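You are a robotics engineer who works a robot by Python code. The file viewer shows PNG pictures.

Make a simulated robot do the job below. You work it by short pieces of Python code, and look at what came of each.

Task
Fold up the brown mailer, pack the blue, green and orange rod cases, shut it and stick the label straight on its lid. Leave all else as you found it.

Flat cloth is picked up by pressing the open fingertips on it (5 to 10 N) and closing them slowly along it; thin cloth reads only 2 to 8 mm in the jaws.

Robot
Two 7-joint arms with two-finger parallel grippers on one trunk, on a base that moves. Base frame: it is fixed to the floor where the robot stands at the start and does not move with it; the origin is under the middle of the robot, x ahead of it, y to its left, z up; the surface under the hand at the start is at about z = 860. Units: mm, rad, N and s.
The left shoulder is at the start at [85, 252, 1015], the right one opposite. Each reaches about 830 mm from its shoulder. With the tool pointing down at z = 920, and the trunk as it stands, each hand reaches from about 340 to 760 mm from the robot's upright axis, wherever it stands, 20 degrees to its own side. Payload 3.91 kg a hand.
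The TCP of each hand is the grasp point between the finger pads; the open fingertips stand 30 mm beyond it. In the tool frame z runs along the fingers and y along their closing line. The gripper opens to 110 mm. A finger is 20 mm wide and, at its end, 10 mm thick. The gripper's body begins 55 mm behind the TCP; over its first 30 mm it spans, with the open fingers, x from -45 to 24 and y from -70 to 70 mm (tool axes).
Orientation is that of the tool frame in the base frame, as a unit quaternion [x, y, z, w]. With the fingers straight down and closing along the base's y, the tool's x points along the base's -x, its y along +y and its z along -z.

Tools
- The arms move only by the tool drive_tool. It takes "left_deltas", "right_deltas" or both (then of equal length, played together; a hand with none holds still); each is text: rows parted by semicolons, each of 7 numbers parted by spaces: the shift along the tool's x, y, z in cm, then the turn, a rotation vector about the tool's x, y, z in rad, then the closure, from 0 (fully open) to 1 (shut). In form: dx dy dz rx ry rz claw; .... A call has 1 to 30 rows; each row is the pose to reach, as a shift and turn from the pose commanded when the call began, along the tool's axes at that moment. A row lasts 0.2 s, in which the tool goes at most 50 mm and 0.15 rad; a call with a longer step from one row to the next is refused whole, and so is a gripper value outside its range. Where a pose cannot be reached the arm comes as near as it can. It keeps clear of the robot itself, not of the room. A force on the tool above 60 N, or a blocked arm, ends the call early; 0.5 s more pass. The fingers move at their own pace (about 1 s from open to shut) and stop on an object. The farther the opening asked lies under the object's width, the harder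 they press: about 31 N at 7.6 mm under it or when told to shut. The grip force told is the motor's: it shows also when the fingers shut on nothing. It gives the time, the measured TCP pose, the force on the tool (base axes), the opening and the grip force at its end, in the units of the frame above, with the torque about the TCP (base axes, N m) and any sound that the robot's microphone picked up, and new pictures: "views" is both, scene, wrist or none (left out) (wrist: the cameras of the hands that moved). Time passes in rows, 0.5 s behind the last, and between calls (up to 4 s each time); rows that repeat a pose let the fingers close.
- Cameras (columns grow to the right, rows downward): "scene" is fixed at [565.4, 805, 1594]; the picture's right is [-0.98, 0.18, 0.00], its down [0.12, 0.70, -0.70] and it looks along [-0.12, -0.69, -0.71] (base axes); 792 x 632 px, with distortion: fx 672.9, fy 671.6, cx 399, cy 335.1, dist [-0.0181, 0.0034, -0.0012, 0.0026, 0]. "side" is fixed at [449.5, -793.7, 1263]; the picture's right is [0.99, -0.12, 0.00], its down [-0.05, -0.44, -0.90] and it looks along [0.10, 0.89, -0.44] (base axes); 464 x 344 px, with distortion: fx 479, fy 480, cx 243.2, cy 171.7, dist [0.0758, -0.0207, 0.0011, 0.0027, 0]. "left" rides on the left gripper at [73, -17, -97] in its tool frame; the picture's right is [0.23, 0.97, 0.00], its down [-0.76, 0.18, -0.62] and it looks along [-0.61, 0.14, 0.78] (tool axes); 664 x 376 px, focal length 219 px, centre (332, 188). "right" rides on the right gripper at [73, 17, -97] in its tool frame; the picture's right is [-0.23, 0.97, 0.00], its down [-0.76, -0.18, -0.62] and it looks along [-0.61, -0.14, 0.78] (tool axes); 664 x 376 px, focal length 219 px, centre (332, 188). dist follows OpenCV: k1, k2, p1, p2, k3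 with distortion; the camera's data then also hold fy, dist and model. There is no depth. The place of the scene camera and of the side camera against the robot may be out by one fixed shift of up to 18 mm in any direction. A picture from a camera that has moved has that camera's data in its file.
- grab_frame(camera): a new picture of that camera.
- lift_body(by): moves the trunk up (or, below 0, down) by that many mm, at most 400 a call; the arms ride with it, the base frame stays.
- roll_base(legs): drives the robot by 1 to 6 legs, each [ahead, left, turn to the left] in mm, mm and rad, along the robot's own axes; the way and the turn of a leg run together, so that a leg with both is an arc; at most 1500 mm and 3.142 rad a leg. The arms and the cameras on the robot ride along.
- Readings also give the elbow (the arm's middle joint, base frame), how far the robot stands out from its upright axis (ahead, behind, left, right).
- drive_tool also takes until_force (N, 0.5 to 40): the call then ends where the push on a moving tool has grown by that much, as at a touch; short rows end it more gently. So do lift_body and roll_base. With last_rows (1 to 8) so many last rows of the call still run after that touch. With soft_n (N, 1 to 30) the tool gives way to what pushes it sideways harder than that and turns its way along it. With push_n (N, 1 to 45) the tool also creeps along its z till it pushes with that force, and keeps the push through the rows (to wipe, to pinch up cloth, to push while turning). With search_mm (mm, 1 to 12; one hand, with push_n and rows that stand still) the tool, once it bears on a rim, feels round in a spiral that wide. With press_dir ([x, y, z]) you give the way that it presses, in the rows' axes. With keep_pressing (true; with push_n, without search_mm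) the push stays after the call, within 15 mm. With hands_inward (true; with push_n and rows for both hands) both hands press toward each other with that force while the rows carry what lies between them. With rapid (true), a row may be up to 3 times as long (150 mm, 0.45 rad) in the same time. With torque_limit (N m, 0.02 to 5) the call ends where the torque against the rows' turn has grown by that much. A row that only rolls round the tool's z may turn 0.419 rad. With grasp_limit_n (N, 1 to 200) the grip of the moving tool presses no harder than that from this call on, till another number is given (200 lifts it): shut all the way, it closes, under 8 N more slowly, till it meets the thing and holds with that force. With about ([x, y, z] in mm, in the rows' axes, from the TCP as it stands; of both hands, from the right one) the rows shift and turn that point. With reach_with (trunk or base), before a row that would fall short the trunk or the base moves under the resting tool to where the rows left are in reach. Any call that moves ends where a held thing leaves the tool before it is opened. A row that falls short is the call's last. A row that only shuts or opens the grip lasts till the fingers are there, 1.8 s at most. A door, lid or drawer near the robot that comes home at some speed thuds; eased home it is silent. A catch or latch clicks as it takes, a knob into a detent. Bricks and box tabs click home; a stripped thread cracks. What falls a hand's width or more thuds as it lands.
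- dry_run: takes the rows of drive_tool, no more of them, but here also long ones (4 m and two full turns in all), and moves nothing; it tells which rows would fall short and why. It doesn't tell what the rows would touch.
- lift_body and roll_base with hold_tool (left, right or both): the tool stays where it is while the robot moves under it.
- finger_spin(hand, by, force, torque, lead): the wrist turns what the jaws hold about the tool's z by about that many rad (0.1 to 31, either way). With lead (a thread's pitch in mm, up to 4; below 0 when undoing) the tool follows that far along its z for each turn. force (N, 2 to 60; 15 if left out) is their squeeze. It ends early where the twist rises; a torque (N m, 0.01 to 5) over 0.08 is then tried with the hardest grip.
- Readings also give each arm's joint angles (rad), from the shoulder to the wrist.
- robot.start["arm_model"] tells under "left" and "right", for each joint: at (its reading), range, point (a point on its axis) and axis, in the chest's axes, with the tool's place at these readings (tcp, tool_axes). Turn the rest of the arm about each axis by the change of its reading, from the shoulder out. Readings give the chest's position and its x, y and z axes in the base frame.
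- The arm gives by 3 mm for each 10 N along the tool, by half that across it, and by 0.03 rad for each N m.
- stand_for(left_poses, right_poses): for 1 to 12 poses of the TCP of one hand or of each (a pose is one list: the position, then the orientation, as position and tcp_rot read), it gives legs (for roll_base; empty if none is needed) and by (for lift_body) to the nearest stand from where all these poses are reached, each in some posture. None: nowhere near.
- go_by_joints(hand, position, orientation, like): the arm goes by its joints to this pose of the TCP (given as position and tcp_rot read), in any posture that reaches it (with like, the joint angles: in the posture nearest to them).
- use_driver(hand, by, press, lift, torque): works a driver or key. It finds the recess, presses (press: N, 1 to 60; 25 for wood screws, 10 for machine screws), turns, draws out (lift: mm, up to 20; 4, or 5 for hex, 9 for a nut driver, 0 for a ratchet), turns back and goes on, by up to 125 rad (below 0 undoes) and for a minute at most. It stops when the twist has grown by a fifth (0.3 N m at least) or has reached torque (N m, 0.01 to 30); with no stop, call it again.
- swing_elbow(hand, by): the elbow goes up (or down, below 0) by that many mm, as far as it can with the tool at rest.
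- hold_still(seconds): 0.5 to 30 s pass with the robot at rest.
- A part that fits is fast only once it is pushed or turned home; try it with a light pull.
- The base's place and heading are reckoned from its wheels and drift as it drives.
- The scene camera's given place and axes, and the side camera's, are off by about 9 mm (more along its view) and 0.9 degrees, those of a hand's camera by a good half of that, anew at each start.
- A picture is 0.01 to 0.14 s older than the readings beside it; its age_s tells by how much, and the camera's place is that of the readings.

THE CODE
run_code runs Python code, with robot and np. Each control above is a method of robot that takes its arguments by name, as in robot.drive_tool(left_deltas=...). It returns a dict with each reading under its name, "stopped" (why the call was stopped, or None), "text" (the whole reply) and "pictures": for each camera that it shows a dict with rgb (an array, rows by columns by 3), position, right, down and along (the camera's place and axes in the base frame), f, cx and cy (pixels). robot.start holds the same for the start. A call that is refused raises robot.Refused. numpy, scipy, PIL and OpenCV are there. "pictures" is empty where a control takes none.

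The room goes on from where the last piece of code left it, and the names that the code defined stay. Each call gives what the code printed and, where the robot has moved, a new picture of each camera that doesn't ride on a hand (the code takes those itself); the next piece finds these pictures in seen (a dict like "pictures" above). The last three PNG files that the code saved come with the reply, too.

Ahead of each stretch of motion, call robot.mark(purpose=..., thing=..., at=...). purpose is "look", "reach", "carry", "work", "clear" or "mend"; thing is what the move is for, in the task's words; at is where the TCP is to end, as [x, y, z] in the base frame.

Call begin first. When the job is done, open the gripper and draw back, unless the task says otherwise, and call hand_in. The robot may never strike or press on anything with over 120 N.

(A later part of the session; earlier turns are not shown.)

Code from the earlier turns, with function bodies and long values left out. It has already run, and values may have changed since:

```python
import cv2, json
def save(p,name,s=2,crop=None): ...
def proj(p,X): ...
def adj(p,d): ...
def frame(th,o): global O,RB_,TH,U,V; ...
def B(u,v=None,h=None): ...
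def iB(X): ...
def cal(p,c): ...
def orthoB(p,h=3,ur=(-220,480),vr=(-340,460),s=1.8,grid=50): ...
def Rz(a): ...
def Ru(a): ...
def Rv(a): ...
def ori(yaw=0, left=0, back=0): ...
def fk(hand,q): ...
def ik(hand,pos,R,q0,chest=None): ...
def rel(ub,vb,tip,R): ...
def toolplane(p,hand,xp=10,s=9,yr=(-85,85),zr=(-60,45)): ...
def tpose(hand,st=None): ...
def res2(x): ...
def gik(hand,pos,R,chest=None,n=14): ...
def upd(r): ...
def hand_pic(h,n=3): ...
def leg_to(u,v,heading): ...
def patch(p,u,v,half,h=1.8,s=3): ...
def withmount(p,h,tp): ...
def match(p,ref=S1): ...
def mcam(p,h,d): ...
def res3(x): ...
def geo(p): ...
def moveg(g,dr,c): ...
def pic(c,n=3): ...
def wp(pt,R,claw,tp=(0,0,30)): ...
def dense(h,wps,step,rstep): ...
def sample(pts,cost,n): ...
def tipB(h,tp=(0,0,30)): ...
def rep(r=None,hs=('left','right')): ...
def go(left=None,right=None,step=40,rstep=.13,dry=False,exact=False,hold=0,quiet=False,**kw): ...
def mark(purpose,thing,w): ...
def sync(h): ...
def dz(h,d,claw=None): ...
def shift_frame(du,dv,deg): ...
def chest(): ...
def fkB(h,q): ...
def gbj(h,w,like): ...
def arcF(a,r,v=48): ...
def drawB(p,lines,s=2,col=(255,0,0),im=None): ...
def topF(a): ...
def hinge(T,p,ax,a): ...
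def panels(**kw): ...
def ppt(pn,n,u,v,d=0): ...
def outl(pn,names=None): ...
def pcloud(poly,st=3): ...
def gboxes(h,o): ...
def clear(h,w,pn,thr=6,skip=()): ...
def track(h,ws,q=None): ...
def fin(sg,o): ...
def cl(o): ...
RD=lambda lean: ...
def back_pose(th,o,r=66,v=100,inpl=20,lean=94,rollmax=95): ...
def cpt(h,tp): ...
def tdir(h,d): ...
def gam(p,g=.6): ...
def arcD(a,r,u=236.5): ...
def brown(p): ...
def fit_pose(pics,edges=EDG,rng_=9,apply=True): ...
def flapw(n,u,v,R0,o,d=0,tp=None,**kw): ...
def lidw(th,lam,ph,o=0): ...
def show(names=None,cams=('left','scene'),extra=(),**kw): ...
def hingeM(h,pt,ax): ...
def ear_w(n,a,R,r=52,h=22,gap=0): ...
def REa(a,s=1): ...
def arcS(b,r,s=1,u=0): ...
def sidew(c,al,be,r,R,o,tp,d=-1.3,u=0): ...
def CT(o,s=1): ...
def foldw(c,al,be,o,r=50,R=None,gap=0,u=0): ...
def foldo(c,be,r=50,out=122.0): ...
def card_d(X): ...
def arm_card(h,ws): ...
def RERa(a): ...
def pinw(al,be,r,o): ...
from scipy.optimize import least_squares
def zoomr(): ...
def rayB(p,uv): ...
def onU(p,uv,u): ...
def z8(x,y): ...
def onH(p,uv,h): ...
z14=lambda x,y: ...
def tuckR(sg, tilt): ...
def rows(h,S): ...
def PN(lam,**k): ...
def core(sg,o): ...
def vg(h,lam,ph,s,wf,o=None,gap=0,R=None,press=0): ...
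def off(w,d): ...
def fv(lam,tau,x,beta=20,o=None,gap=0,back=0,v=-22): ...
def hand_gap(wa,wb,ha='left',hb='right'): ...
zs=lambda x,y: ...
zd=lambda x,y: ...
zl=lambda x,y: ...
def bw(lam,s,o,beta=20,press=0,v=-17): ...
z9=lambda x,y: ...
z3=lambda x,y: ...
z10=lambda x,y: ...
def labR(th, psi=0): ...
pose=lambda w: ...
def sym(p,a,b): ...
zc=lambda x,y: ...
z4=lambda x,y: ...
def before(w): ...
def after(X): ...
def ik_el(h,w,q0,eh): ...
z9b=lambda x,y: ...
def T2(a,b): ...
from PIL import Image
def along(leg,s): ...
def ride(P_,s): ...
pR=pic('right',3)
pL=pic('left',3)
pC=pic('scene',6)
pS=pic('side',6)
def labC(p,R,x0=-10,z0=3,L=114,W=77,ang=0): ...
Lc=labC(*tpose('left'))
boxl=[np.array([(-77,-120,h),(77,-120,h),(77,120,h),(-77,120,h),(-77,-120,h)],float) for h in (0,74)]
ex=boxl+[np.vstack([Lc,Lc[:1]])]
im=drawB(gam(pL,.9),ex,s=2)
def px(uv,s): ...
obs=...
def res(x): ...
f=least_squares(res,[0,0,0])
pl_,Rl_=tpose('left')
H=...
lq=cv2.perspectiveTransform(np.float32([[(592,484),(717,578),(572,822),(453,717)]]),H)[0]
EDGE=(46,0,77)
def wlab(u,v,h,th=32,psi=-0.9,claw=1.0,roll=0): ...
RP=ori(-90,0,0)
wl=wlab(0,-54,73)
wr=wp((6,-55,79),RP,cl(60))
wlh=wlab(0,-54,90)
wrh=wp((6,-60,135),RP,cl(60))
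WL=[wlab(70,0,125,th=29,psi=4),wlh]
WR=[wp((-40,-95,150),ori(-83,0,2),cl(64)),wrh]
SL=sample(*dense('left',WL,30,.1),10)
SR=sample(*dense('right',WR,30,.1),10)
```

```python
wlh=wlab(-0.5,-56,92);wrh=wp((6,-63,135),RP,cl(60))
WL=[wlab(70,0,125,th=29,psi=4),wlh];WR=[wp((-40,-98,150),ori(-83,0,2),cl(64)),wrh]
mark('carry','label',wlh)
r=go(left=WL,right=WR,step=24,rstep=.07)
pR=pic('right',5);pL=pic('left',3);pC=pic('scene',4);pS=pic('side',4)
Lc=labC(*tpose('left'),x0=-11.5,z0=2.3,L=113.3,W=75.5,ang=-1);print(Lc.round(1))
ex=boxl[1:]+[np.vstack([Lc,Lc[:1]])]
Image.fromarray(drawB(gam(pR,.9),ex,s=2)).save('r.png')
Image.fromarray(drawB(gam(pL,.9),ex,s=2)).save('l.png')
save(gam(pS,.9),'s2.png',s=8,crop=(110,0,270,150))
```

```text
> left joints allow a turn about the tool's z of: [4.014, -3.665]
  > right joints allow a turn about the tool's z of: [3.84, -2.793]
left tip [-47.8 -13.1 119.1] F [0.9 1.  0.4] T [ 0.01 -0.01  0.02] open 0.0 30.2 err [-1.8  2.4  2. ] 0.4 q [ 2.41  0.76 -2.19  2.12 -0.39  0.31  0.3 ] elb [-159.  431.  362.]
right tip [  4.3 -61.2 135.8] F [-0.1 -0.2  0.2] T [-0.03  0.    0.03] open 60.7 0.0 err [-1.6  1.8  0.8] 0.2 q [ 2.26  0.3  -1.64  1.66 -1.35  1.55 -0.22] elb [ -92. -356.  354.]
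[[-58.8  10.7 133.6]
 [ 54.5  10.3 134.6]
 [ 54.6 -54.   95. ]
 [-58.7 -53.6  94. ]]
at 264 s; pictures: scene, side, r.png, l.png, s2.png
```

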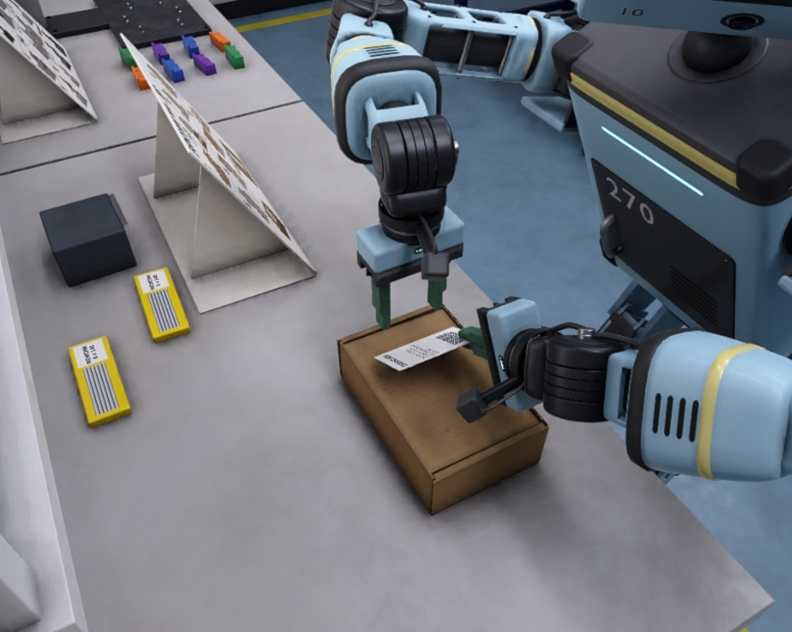

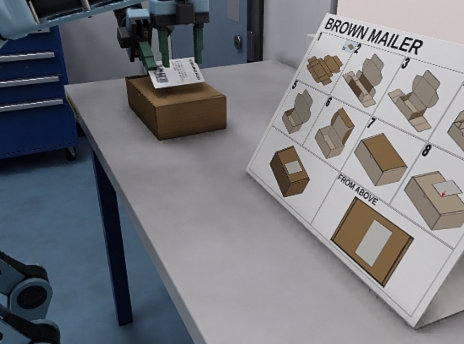

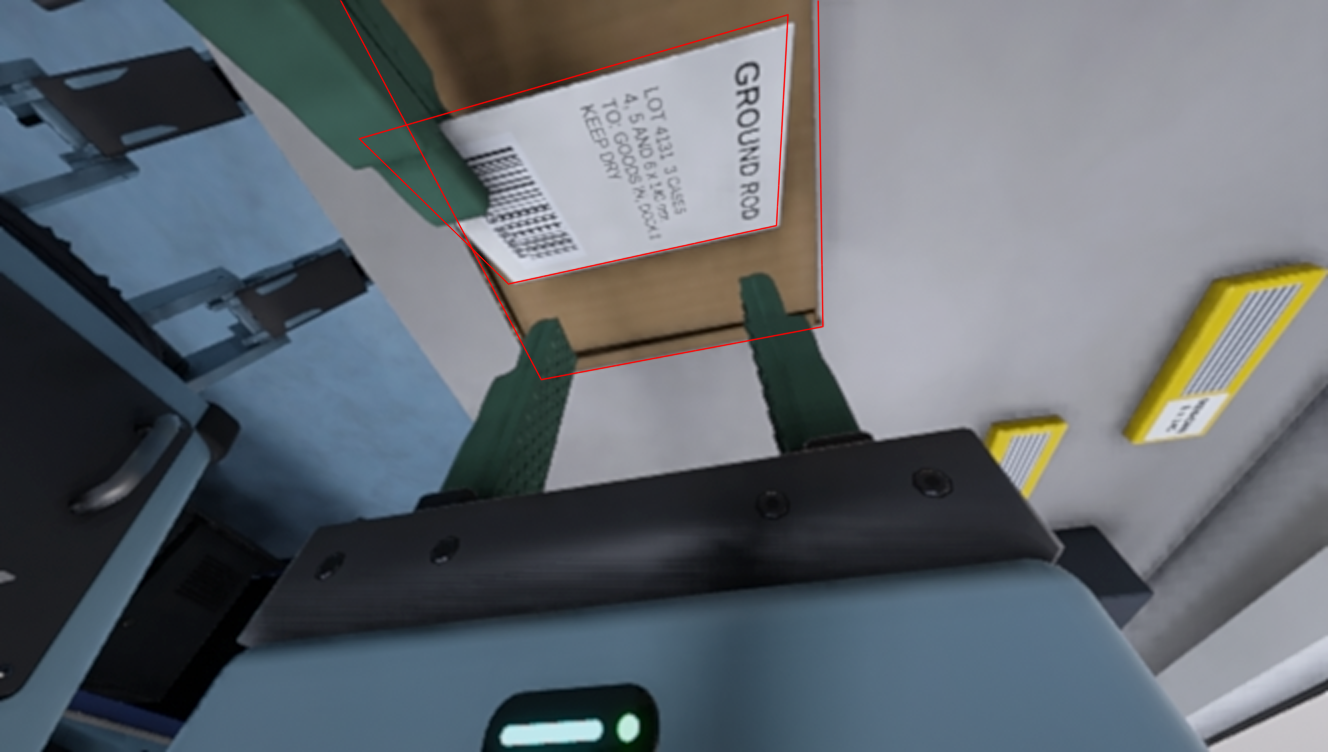

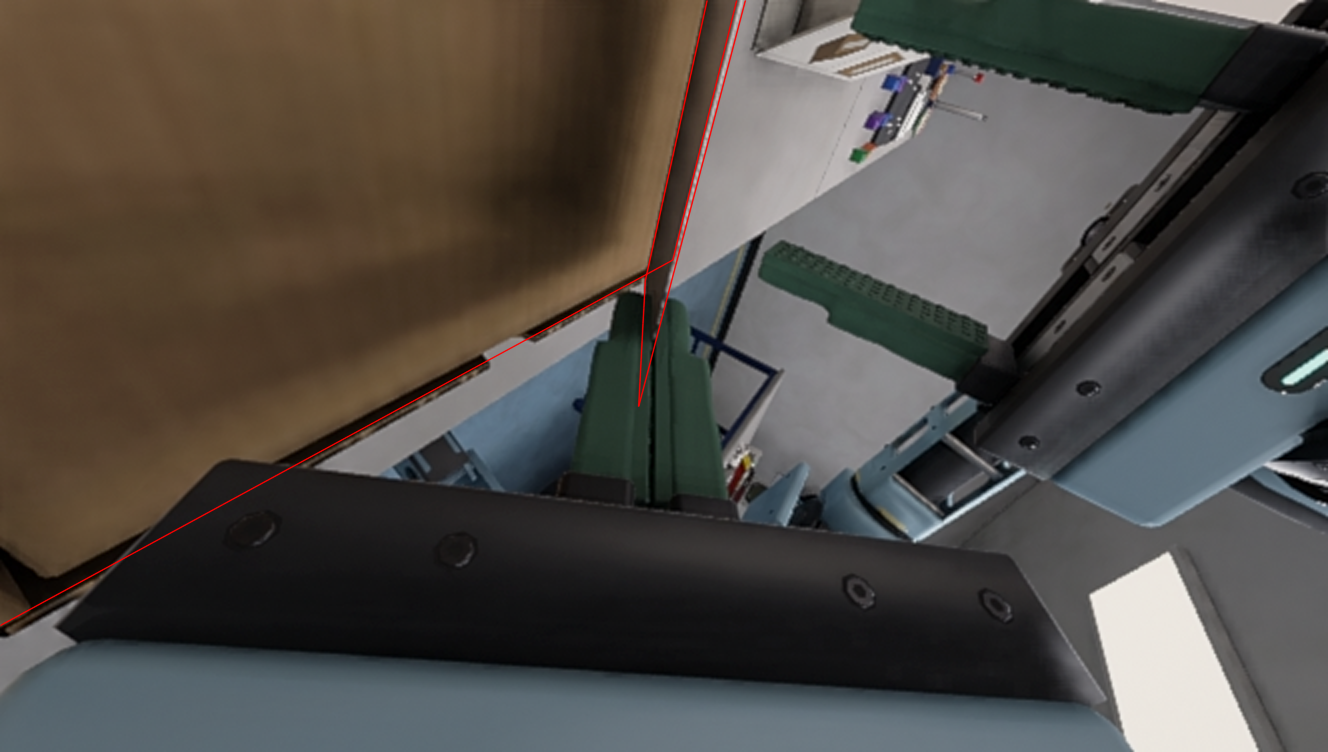

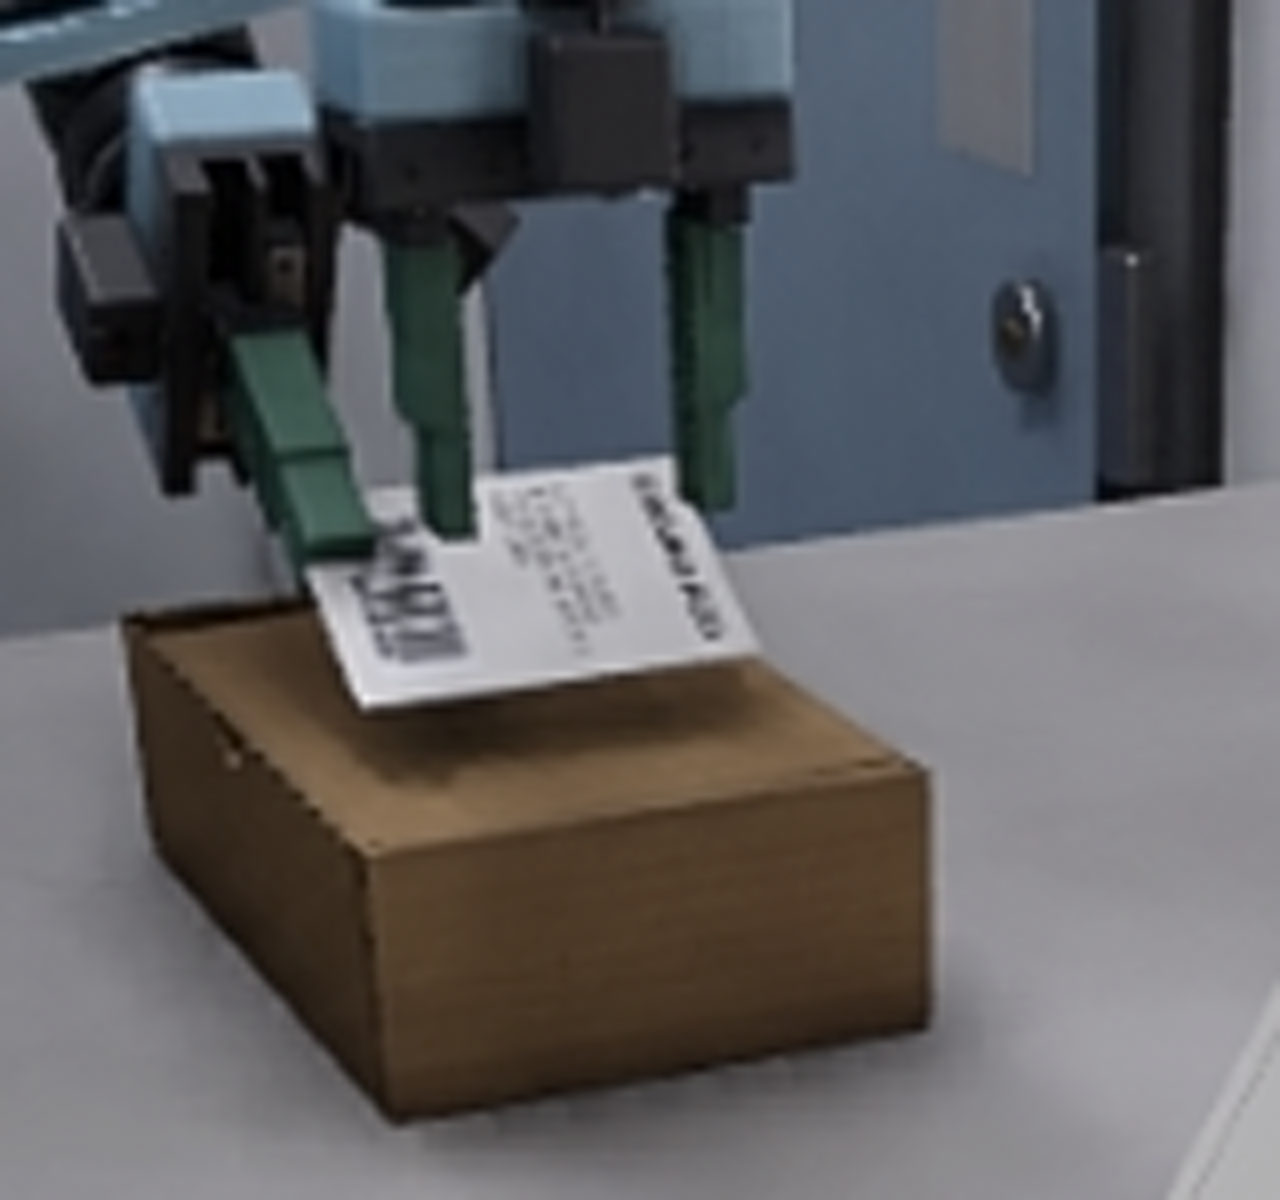

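```python
from scipy.ndimage import map_coordinates
def edge(p,a,b,sign,half=3.0,n=25,chan=None):
    # a,b in 1x pixels; strongest gradient across the line
    g=p['rgb'].astype(float);g=g.mean(2) if chan is None else g@np.array(chan,float)
    a,b=np.array(a,float),np.array(b,float);t=(b-a)/np.linalg.norm(b-a);nn=np.array([-t[1],t[0]]);s=np.arange(-half,half+.01,.1);out=[]
    for c in np.linspace(a,b,n):
        pr=sum(map_coordinates(g,[(c+k*t)[1]+s*nn[1],(c+k*t)[0]+s*nn[0]],order=3,prefilter=True) for k in(-1,0,1))
        d=sign*np.gradient(pr);w=np.maximum(d-.5*d.max(),0);out.append(c+nn*(w@s)/w.sum())
    return np.array(out)
def onPlane(p,uv,P0,n):
    C,d=rayB(p,uv);return C+d*((P0-C)@n)/(d@n)
def ang(X):
    X=np.array(X)[:,:2];c=X.mean(0);t=np.linalg.svd(X-c)[2][0];a=np.degrees(np.arctan2(t[1],t[0]));return round((a+45)%90-45,2),c.round(1)
pl_,Rl_=tpose('left');n_=RB_.T@Rl_[:,1];P0=iB(pl_)
e=edge(pR,px((525,279),2),px((765,229),2),-1,chan=(0,0,1));print('label right edge',ang([onPlane(pR,q,P0,n_) for q in e]))
e=edge(pR,px((470,112),2),px((780,27),2),1,chan=(0,0,1));print('label left edge',ang([onPlane(pR,q,P0,n_) for q in e]))
e=edge(pR,px((793,35),2),px((781,215),2),1,chan=(0,0,1));print('label back edge',ang([onPlane(pR,q,P0,n_) for q in e]))
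e=edge(pR,px((585,369),2),px((740,339),2),1,chan=(0,0,1));print('box right outer',ang([onH(pR,q,75) for q in e]))
e=edge(pR,px((585,351),2),px((740,322),2),-1,half=2,chan=(1,0,0));print('lid right edge',ang([onH(pR,q,73) for q in e]))
e=edge(pR,px((815,10),2),px((818,300),2),-1,chan=(0,0,1));print('box back',ang([onH(pR,q,74) for q in e]))
e=edge(pL,px((330,450),2),px((480,365),2),1,half=6,chan=(0,0,1));print('box front (left cam)',ang([onH(pL,q,75) for q in e]))
```

```text
label right edge (np.float64(-0.32), array([  1.1, -54.5]))
label left edge (np.float64(-0.29), array([14.3,  8.9]))
label back edge (np.float64(-0.29), array([ 55.9, -17.7]))
box right outer (np.float64(0.03), array([  -6.7, -118.8]))
lid right edge (np.float64(-1.14), array([  -4.2, -107.6]))
box back (np.float64(-0.03), array([ 75.2, -41.6]))
box front (left cam) (np.float64(0.45), array([-79.3,  41. ]))
at 264 s; pictures: none, as the robot has not moved
```

```python
wl=wlab(0,-56.5,70,psi=-0.55);wr=wp((6,-58,97),RP,cl(60))
mark('carry','label',wl)
r=go(left=[wl],right=[wr],step=4.5,until_force=2)
pR=pic('right',5);pL=pic('left',3);pS=pic('side',4)
Lc=labC(*tpose('left'),x0=-10.5,z0=3.3,L=113.3,W=75,ang=-1);print(Lc.round(1))
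ex=boxl[1:]+[np.vstack([Lc,Lc[:1]])]
Image.fromarray(drawB(gam(pR,.9),ex,s=2)).save('r.png')
save(gam(pL,.7),'l.png',s=2)
save(gam(pS,.9),'s2.png',s=8,crop=(110,0,270,150))
```

```text
STOPPED: stopped in row 9 (left hand): the force on the tool changed by as much as was asked; the commanded pose now lies on the row's line, as far along as the tool got
  > left joints allow a turn about the tool's z of: [4.014, -3.84]
  > right joints allow a turn about the tool's z of: [3.665, -2.793]
  > stopped in row 9 (left hand): the force on the tool changed by as much as was asked; the commanded pose now lies on the row's line, as far along as the tool got
left tip [-44.4 -14.9 101.5] F [ 0.6 -0.8  0.4] T [-0.07 -0.09  0.03] open 0.0 30.0 err [0. 0. 0.] 0.0 q [ 2.36  0.75 -2.19  2.1  -0.41  0.28  0.28] elb [-154.  428.  351.]
right tip [  3.3 -57.  104.1] F [-0.3 -1.1 -0.5] T [ 0.   -0.02  0.  ] open 60.7 0.1 err [0. 0. 0.] 0.0 q [ 2.21  0.29 -1.67  1.67 -1.4   1.51 -0.21] elb [ -88. -350.  338.]
[[-54.7   7.9 115.4]
 [ 58.6   8.8 116.8]
 [ 59.5 -55.1  77.5]
 [-53.8 -56.   76.2]]
at 267 s; pictures: scene, side, r.png, l.png, s2.png
```

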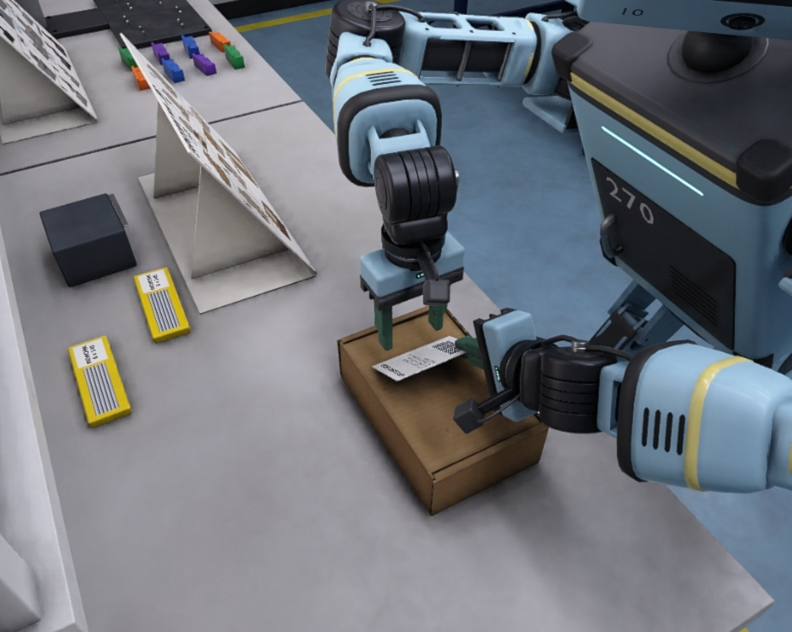

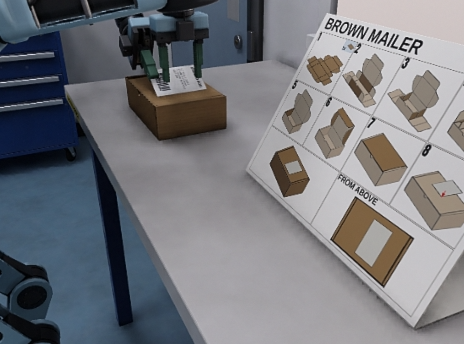

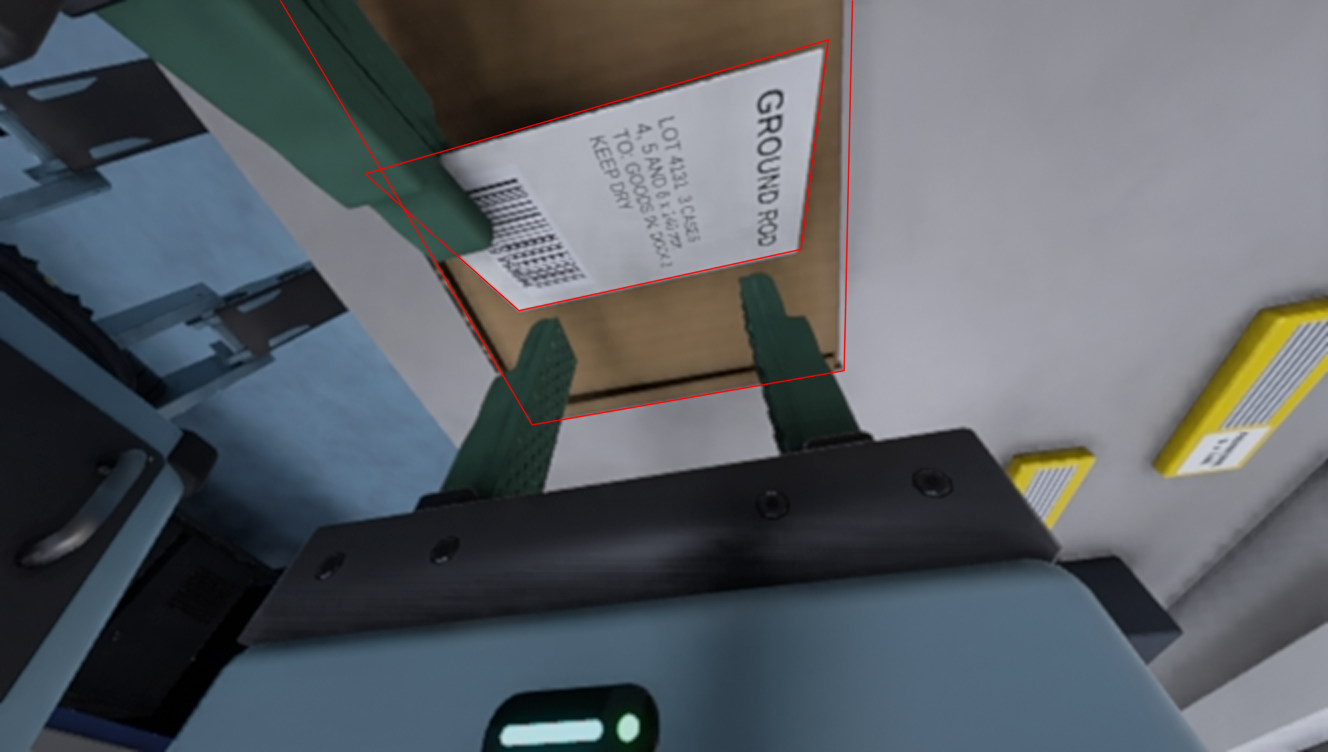

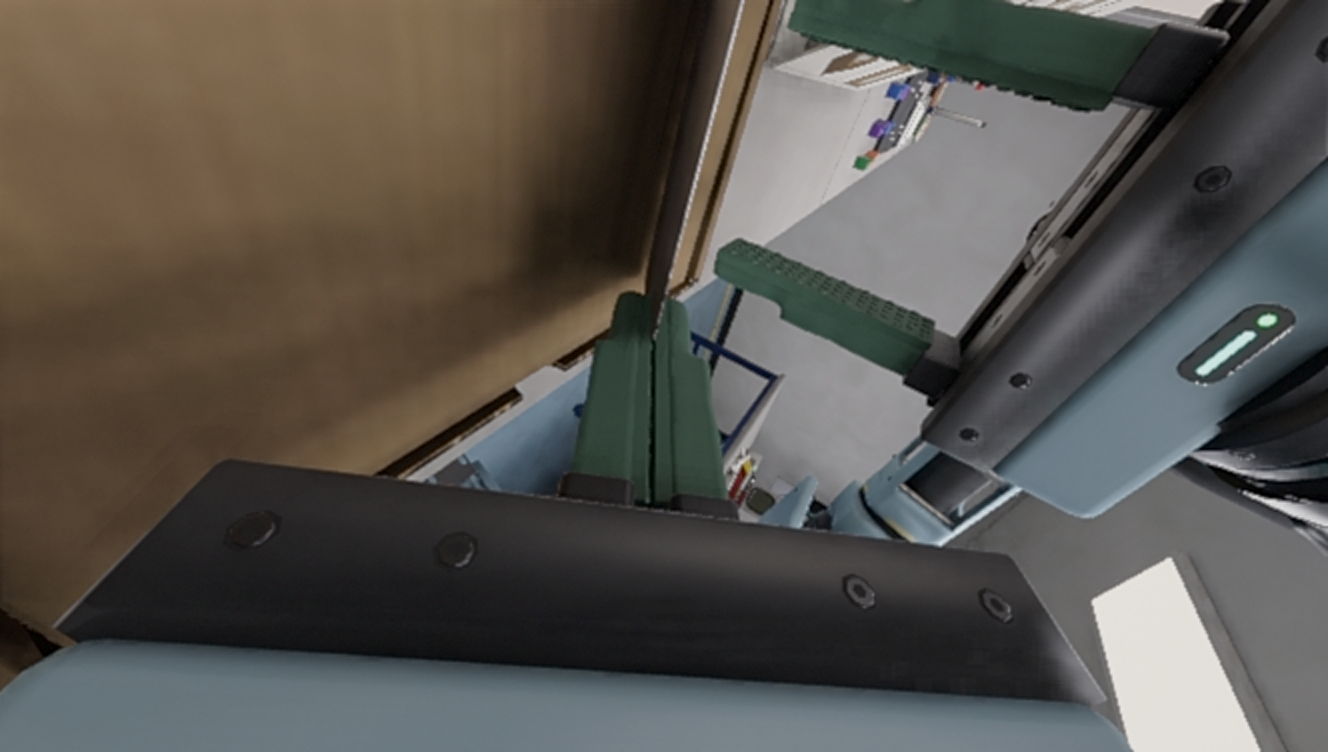

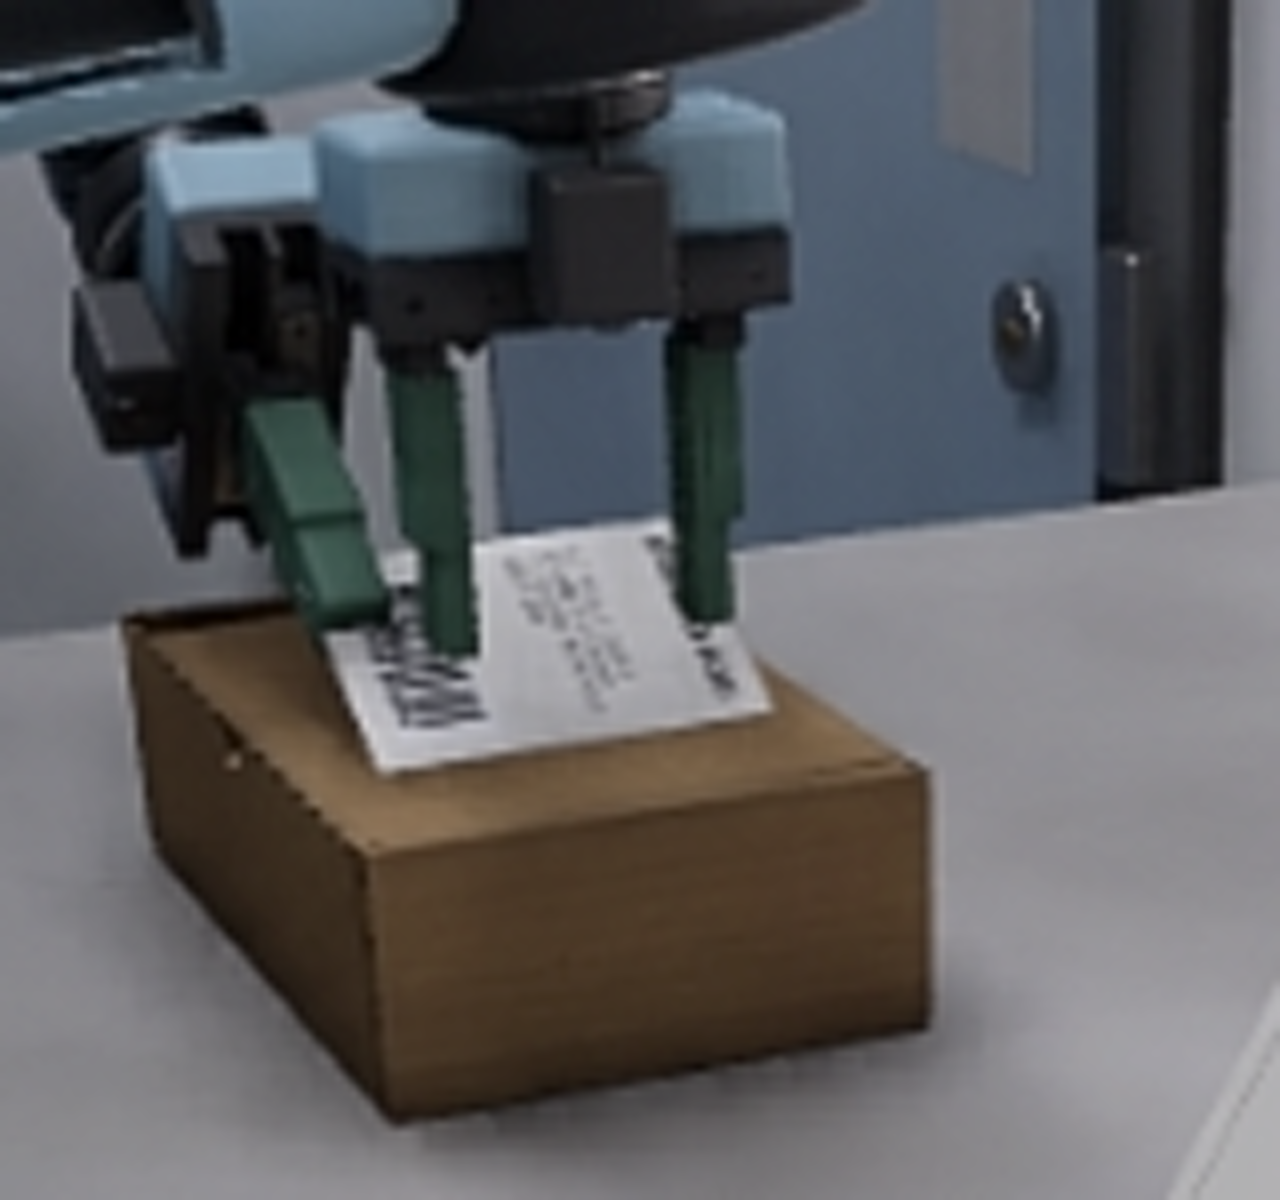

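```python
wr=wp((5,-55.5,78),RP,cl(60))
mark('work','label',wr)
r=go(right=[wr],step=4.5,until_force=1.8)
rep(None,('left',))
pR=pic('right',5);save(gam(pR,.9),'r.png',s=2)
pL=pic('left',3);save(gam(pL,.7),'l.png',s=2)
pS=pic('side',4);save(gam(pS,.9),'s2.png',s=8,crop=(110,0,270,150))
```

```text
STOPPED: stopped in row 6 (right hand): the force on the tool changed by as much as was asked; the commanded pose now lies on the row's line, as far along as the tool got
  > right joints allow a turn about the tool's z of: [3.665, -2.793]
  > stopped in row 6 (right hand): the force on the tool changed by as much as was asked; the commanded pose now lies on the row's line, as far along as the tool got
right tip [  7.1 -58.   82.6] F [ 0.6 -0.1 -0.1] T [-0.01 -0.01  0.  ] open 60.7 0.1 err [0. 0. 0.] 0.0 q [ 2.17  0.29 -1.69  1.67 -1.44  1.48 -0.21] elb [ -84. -351.  328.]
left tip [-45.2 -15.1 101.3] F [-0.   1.1  0.5] T [-0.04 -0.06  0.02] open 0.0 29.7 err [-0.7 -0.3 -0.1] 0.3 q [ 2.36  0.75 -2.19  2.1  -0.41  0.28  0.28] elb [-151.  427.  350.]
at 268 s; pictures: scene, side, r.png, l.png, s2.png
```

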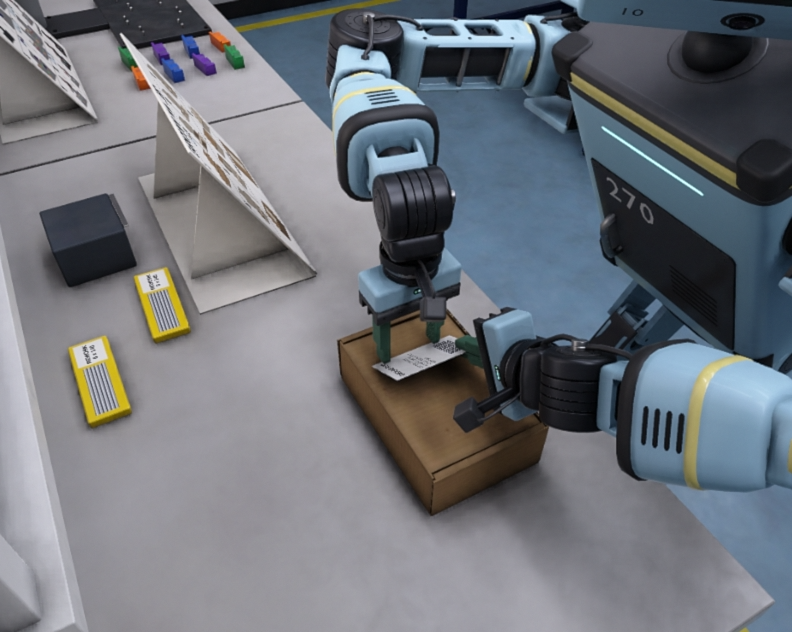

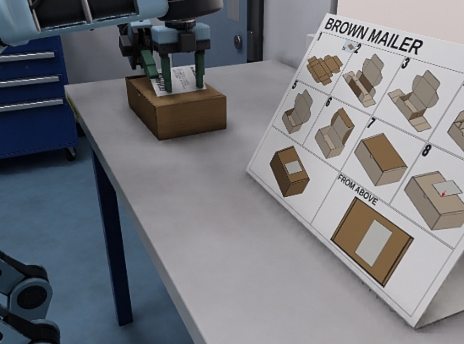

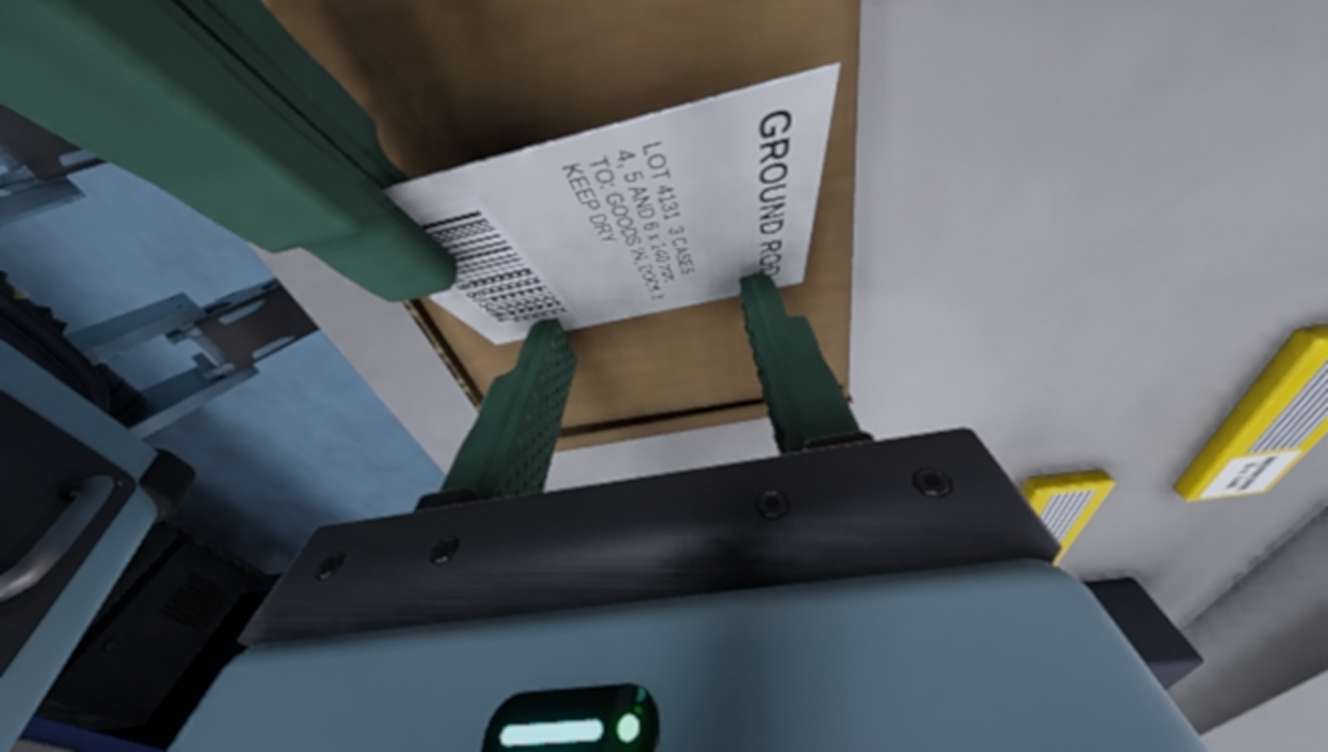

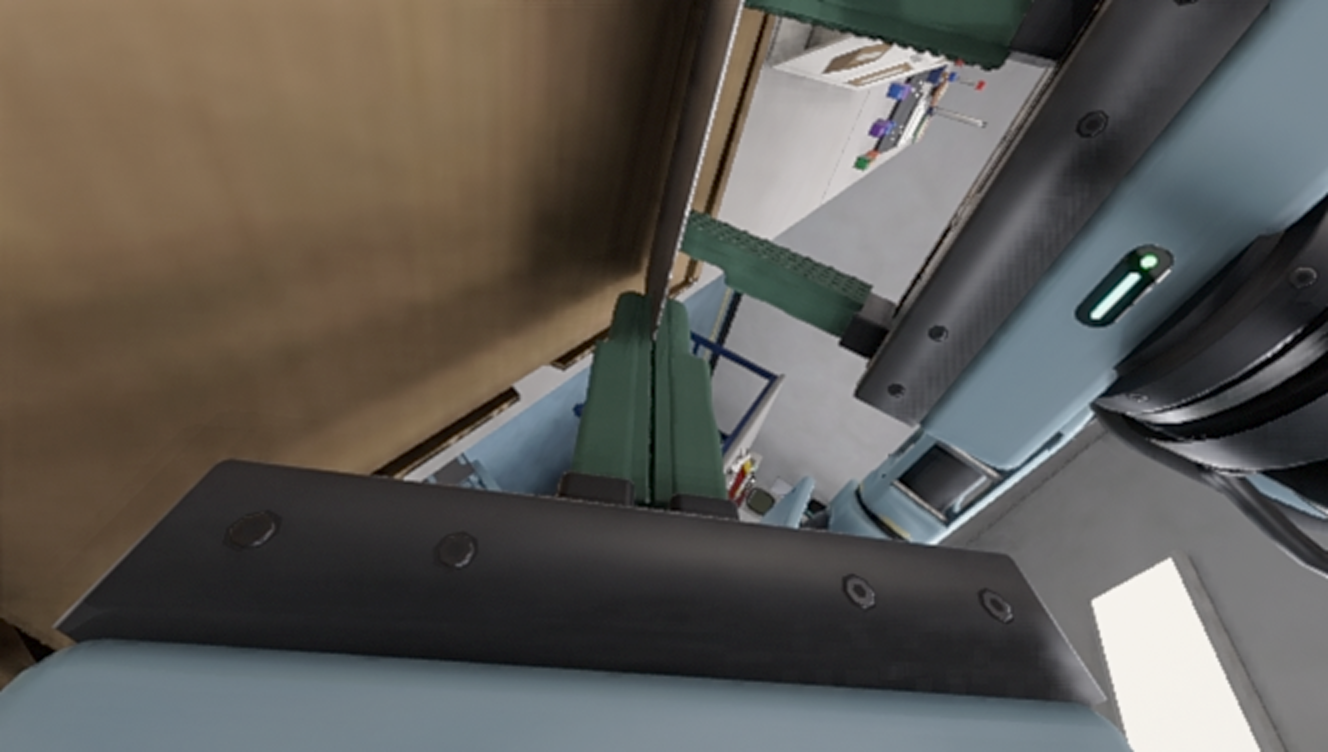

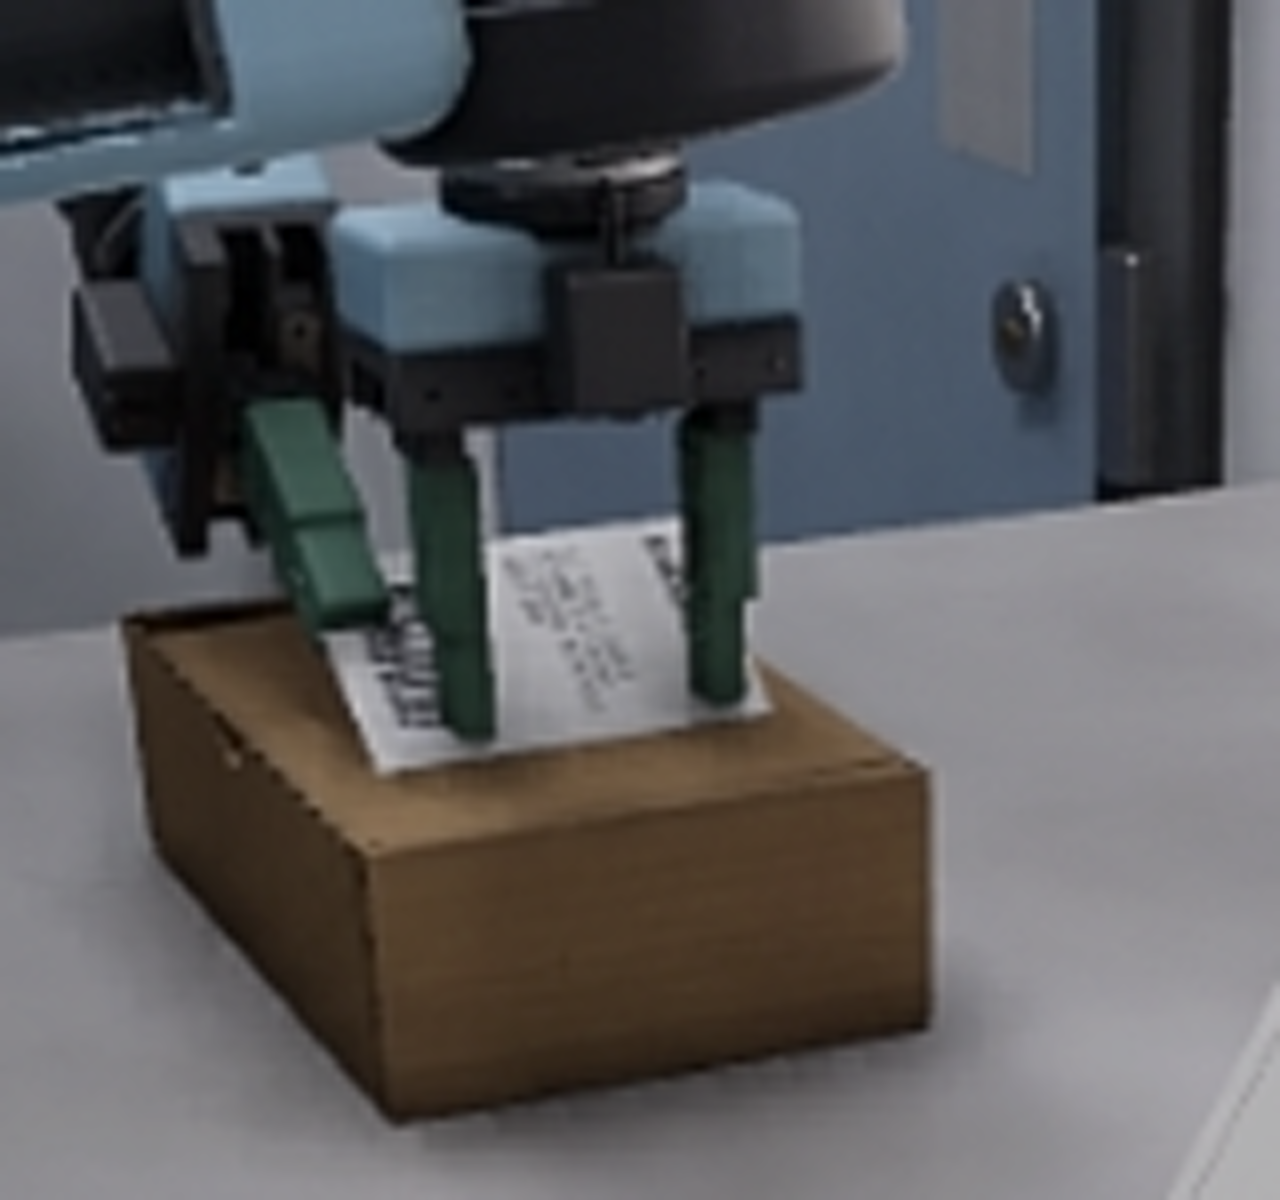

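```python
r=go(right=[dz('right',(0,0,0))]*4,exact=True,push_n=5,keep_pressing=True)
rep(None,('left',))
pR=pic('right',3);save(gam(pR,.9),'r0.png',s=2)
```

```text
> right joints allow a turn about the tool's z of: [3.665, -2.793]
right tip [  6.8 -58.4  81.9] F [-1.1 -1.6  4.4] T [ 0.01 -0.14 -0.02] open 60.6 0.1 err [0. 0. 0.] 0.0 q [ 2.17  0.29 -1.69  1.67 -1.44  1.48 -0.21] elb [ -84. -351.  328.]
left tip [-45.2 -15.2 101. ] F [1.  0.1 0. ] T [-0.04 -0.1   0.06] open 0.0 29.9 err [-0.9 -0.3 -0.4] 0.1 q [ 2.36  0.75 -2.19  2.1  -0.41  0.28  0.28] elb [-151.  427.  350.]
at 269 s; pictures: scene, side, r0.png
```

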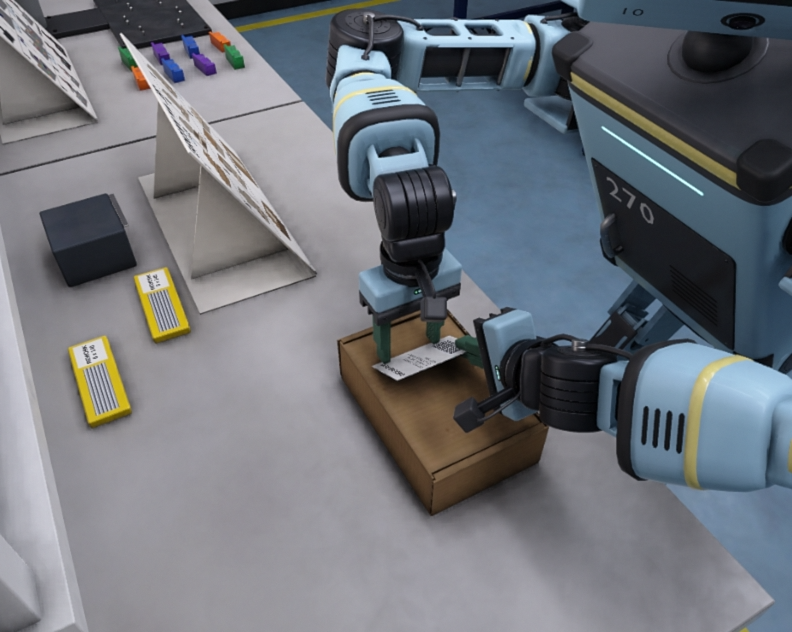

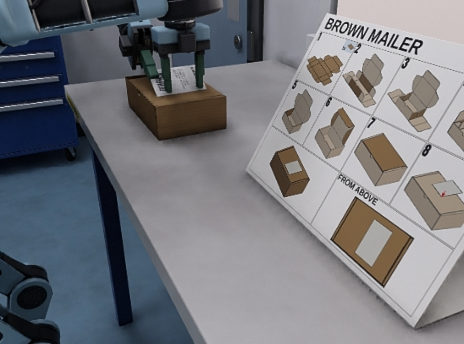

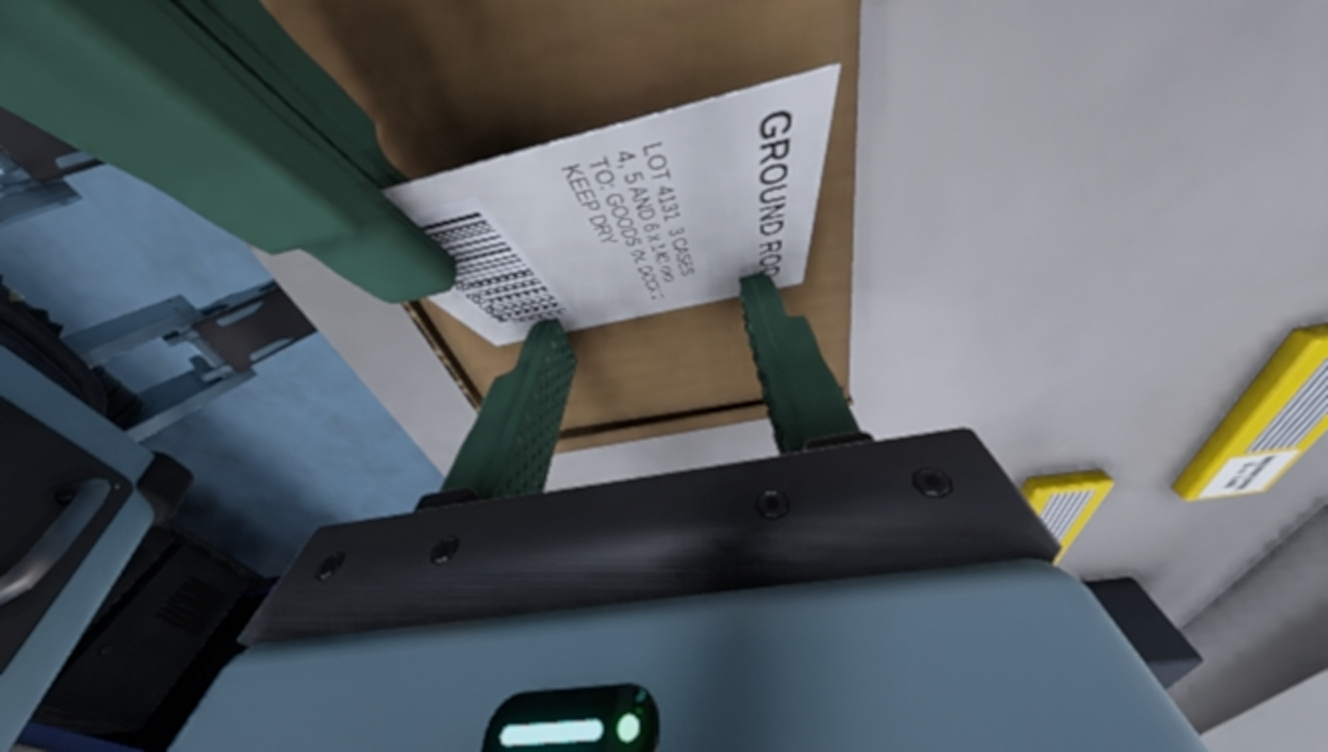

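```python
p_,R_=tpose('right');Rb=RB_.T@R_;print(Rb.round(3))
w=wp(tipB('right'),Rv(-1.1)@Rb,cl(60))
r=go(right=[w]*3,exact=True,push_n=5,keep_pressing=True)
rep(None,('left',))
```

```text
[[-0.001  1.     0.006]
 [ 1.     0.001  0.002]
 [ 0.002  0.006 -1.   ]]
  > right joints allow a turn about the tool's z of: [3.665, -2.793]
right tip [  6.8 -58.4  81.7] F [ 0.1 -1.5  4.2] T [ 0.01  0.01 -0.02] open 60.6 0.0 err [0. 0. 0.] 0.0 q [ 2.18  0.29 -1.7   1.68 -1.46  1.47 -0.2 ] elb [ -85. -351.  326.]
left tip [-45.2 -15.  100.9] F [-0.6  0.4 -0.9] T [ 0.05 -0.19  0.07] open 0.0 30.6 err [-0.9 -0.2 -0.5] 0.3 q [ 2.37  0.75 -2.2   2.1  -0.41  0.28  0.28] elb [-154.  427.  354.]
at 270 s; pictures: scene, side
```

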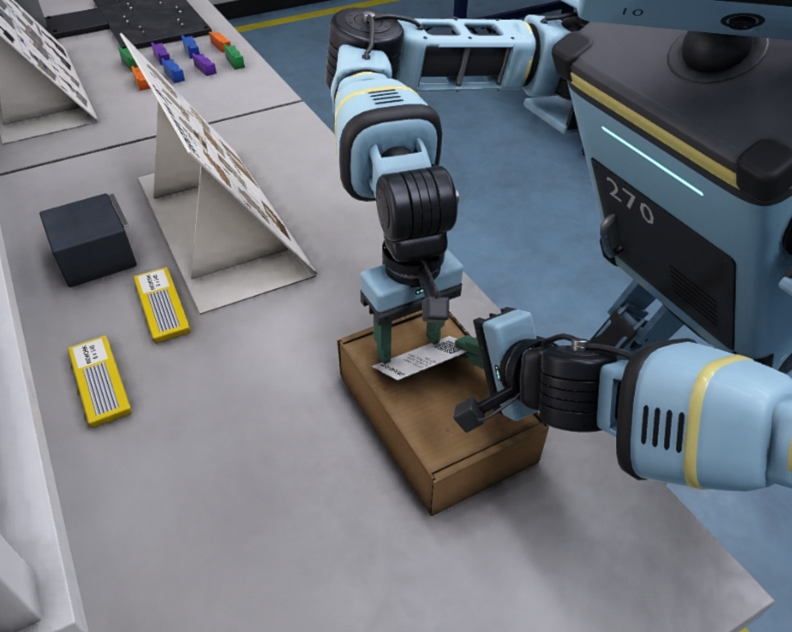

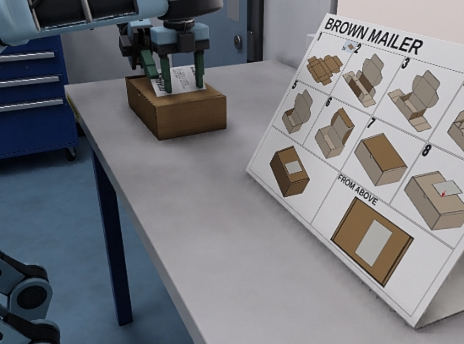

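```python
w=dz('left',(0,0,0),cl(8))
mark('clear','label',w)
r=go(left=[w],exact=True)
rep(None,('right',))
pR=pic('right',3);save(gam(pR,.9),'r.png',s=2)
pL=pic('left',3);save(gam(pL,.7),'l.png',s=2)
pS=pic('side',4);save(gam(pS,.9),'s2.png',s=8,crop=(110,0,270,150))
```

```text
> left joints allow a turn about the tool's z of: [4.014, -3.84]
left tip [-45.5 -15.2 101. ] F [-0.1 -0.6 -0.7] T [-0.02 -0.02 -0.01] open 8.0 0.3 err [-1.2 -0.3 -0.4] 0.3 q [ 2.37  0.75 -2.2   2.1  -0.41  0.28  0.28] elb [-154.  427.  354.]
right tip [  6.7 -58.1  79.6] F [-0.4 -1.   3.8] T [ 0.01 -0.15 -0.06] open 60.6 0.0 err [-0.1  0.3 -2.1] 0.1 q [ 2.18  0.29 -1.7   1.69 -1.46  1.47 -0.19] elb [ -85. -351.  326.]
at 271 s; pictures: scene, side, r.png, l.png, s2.png
```

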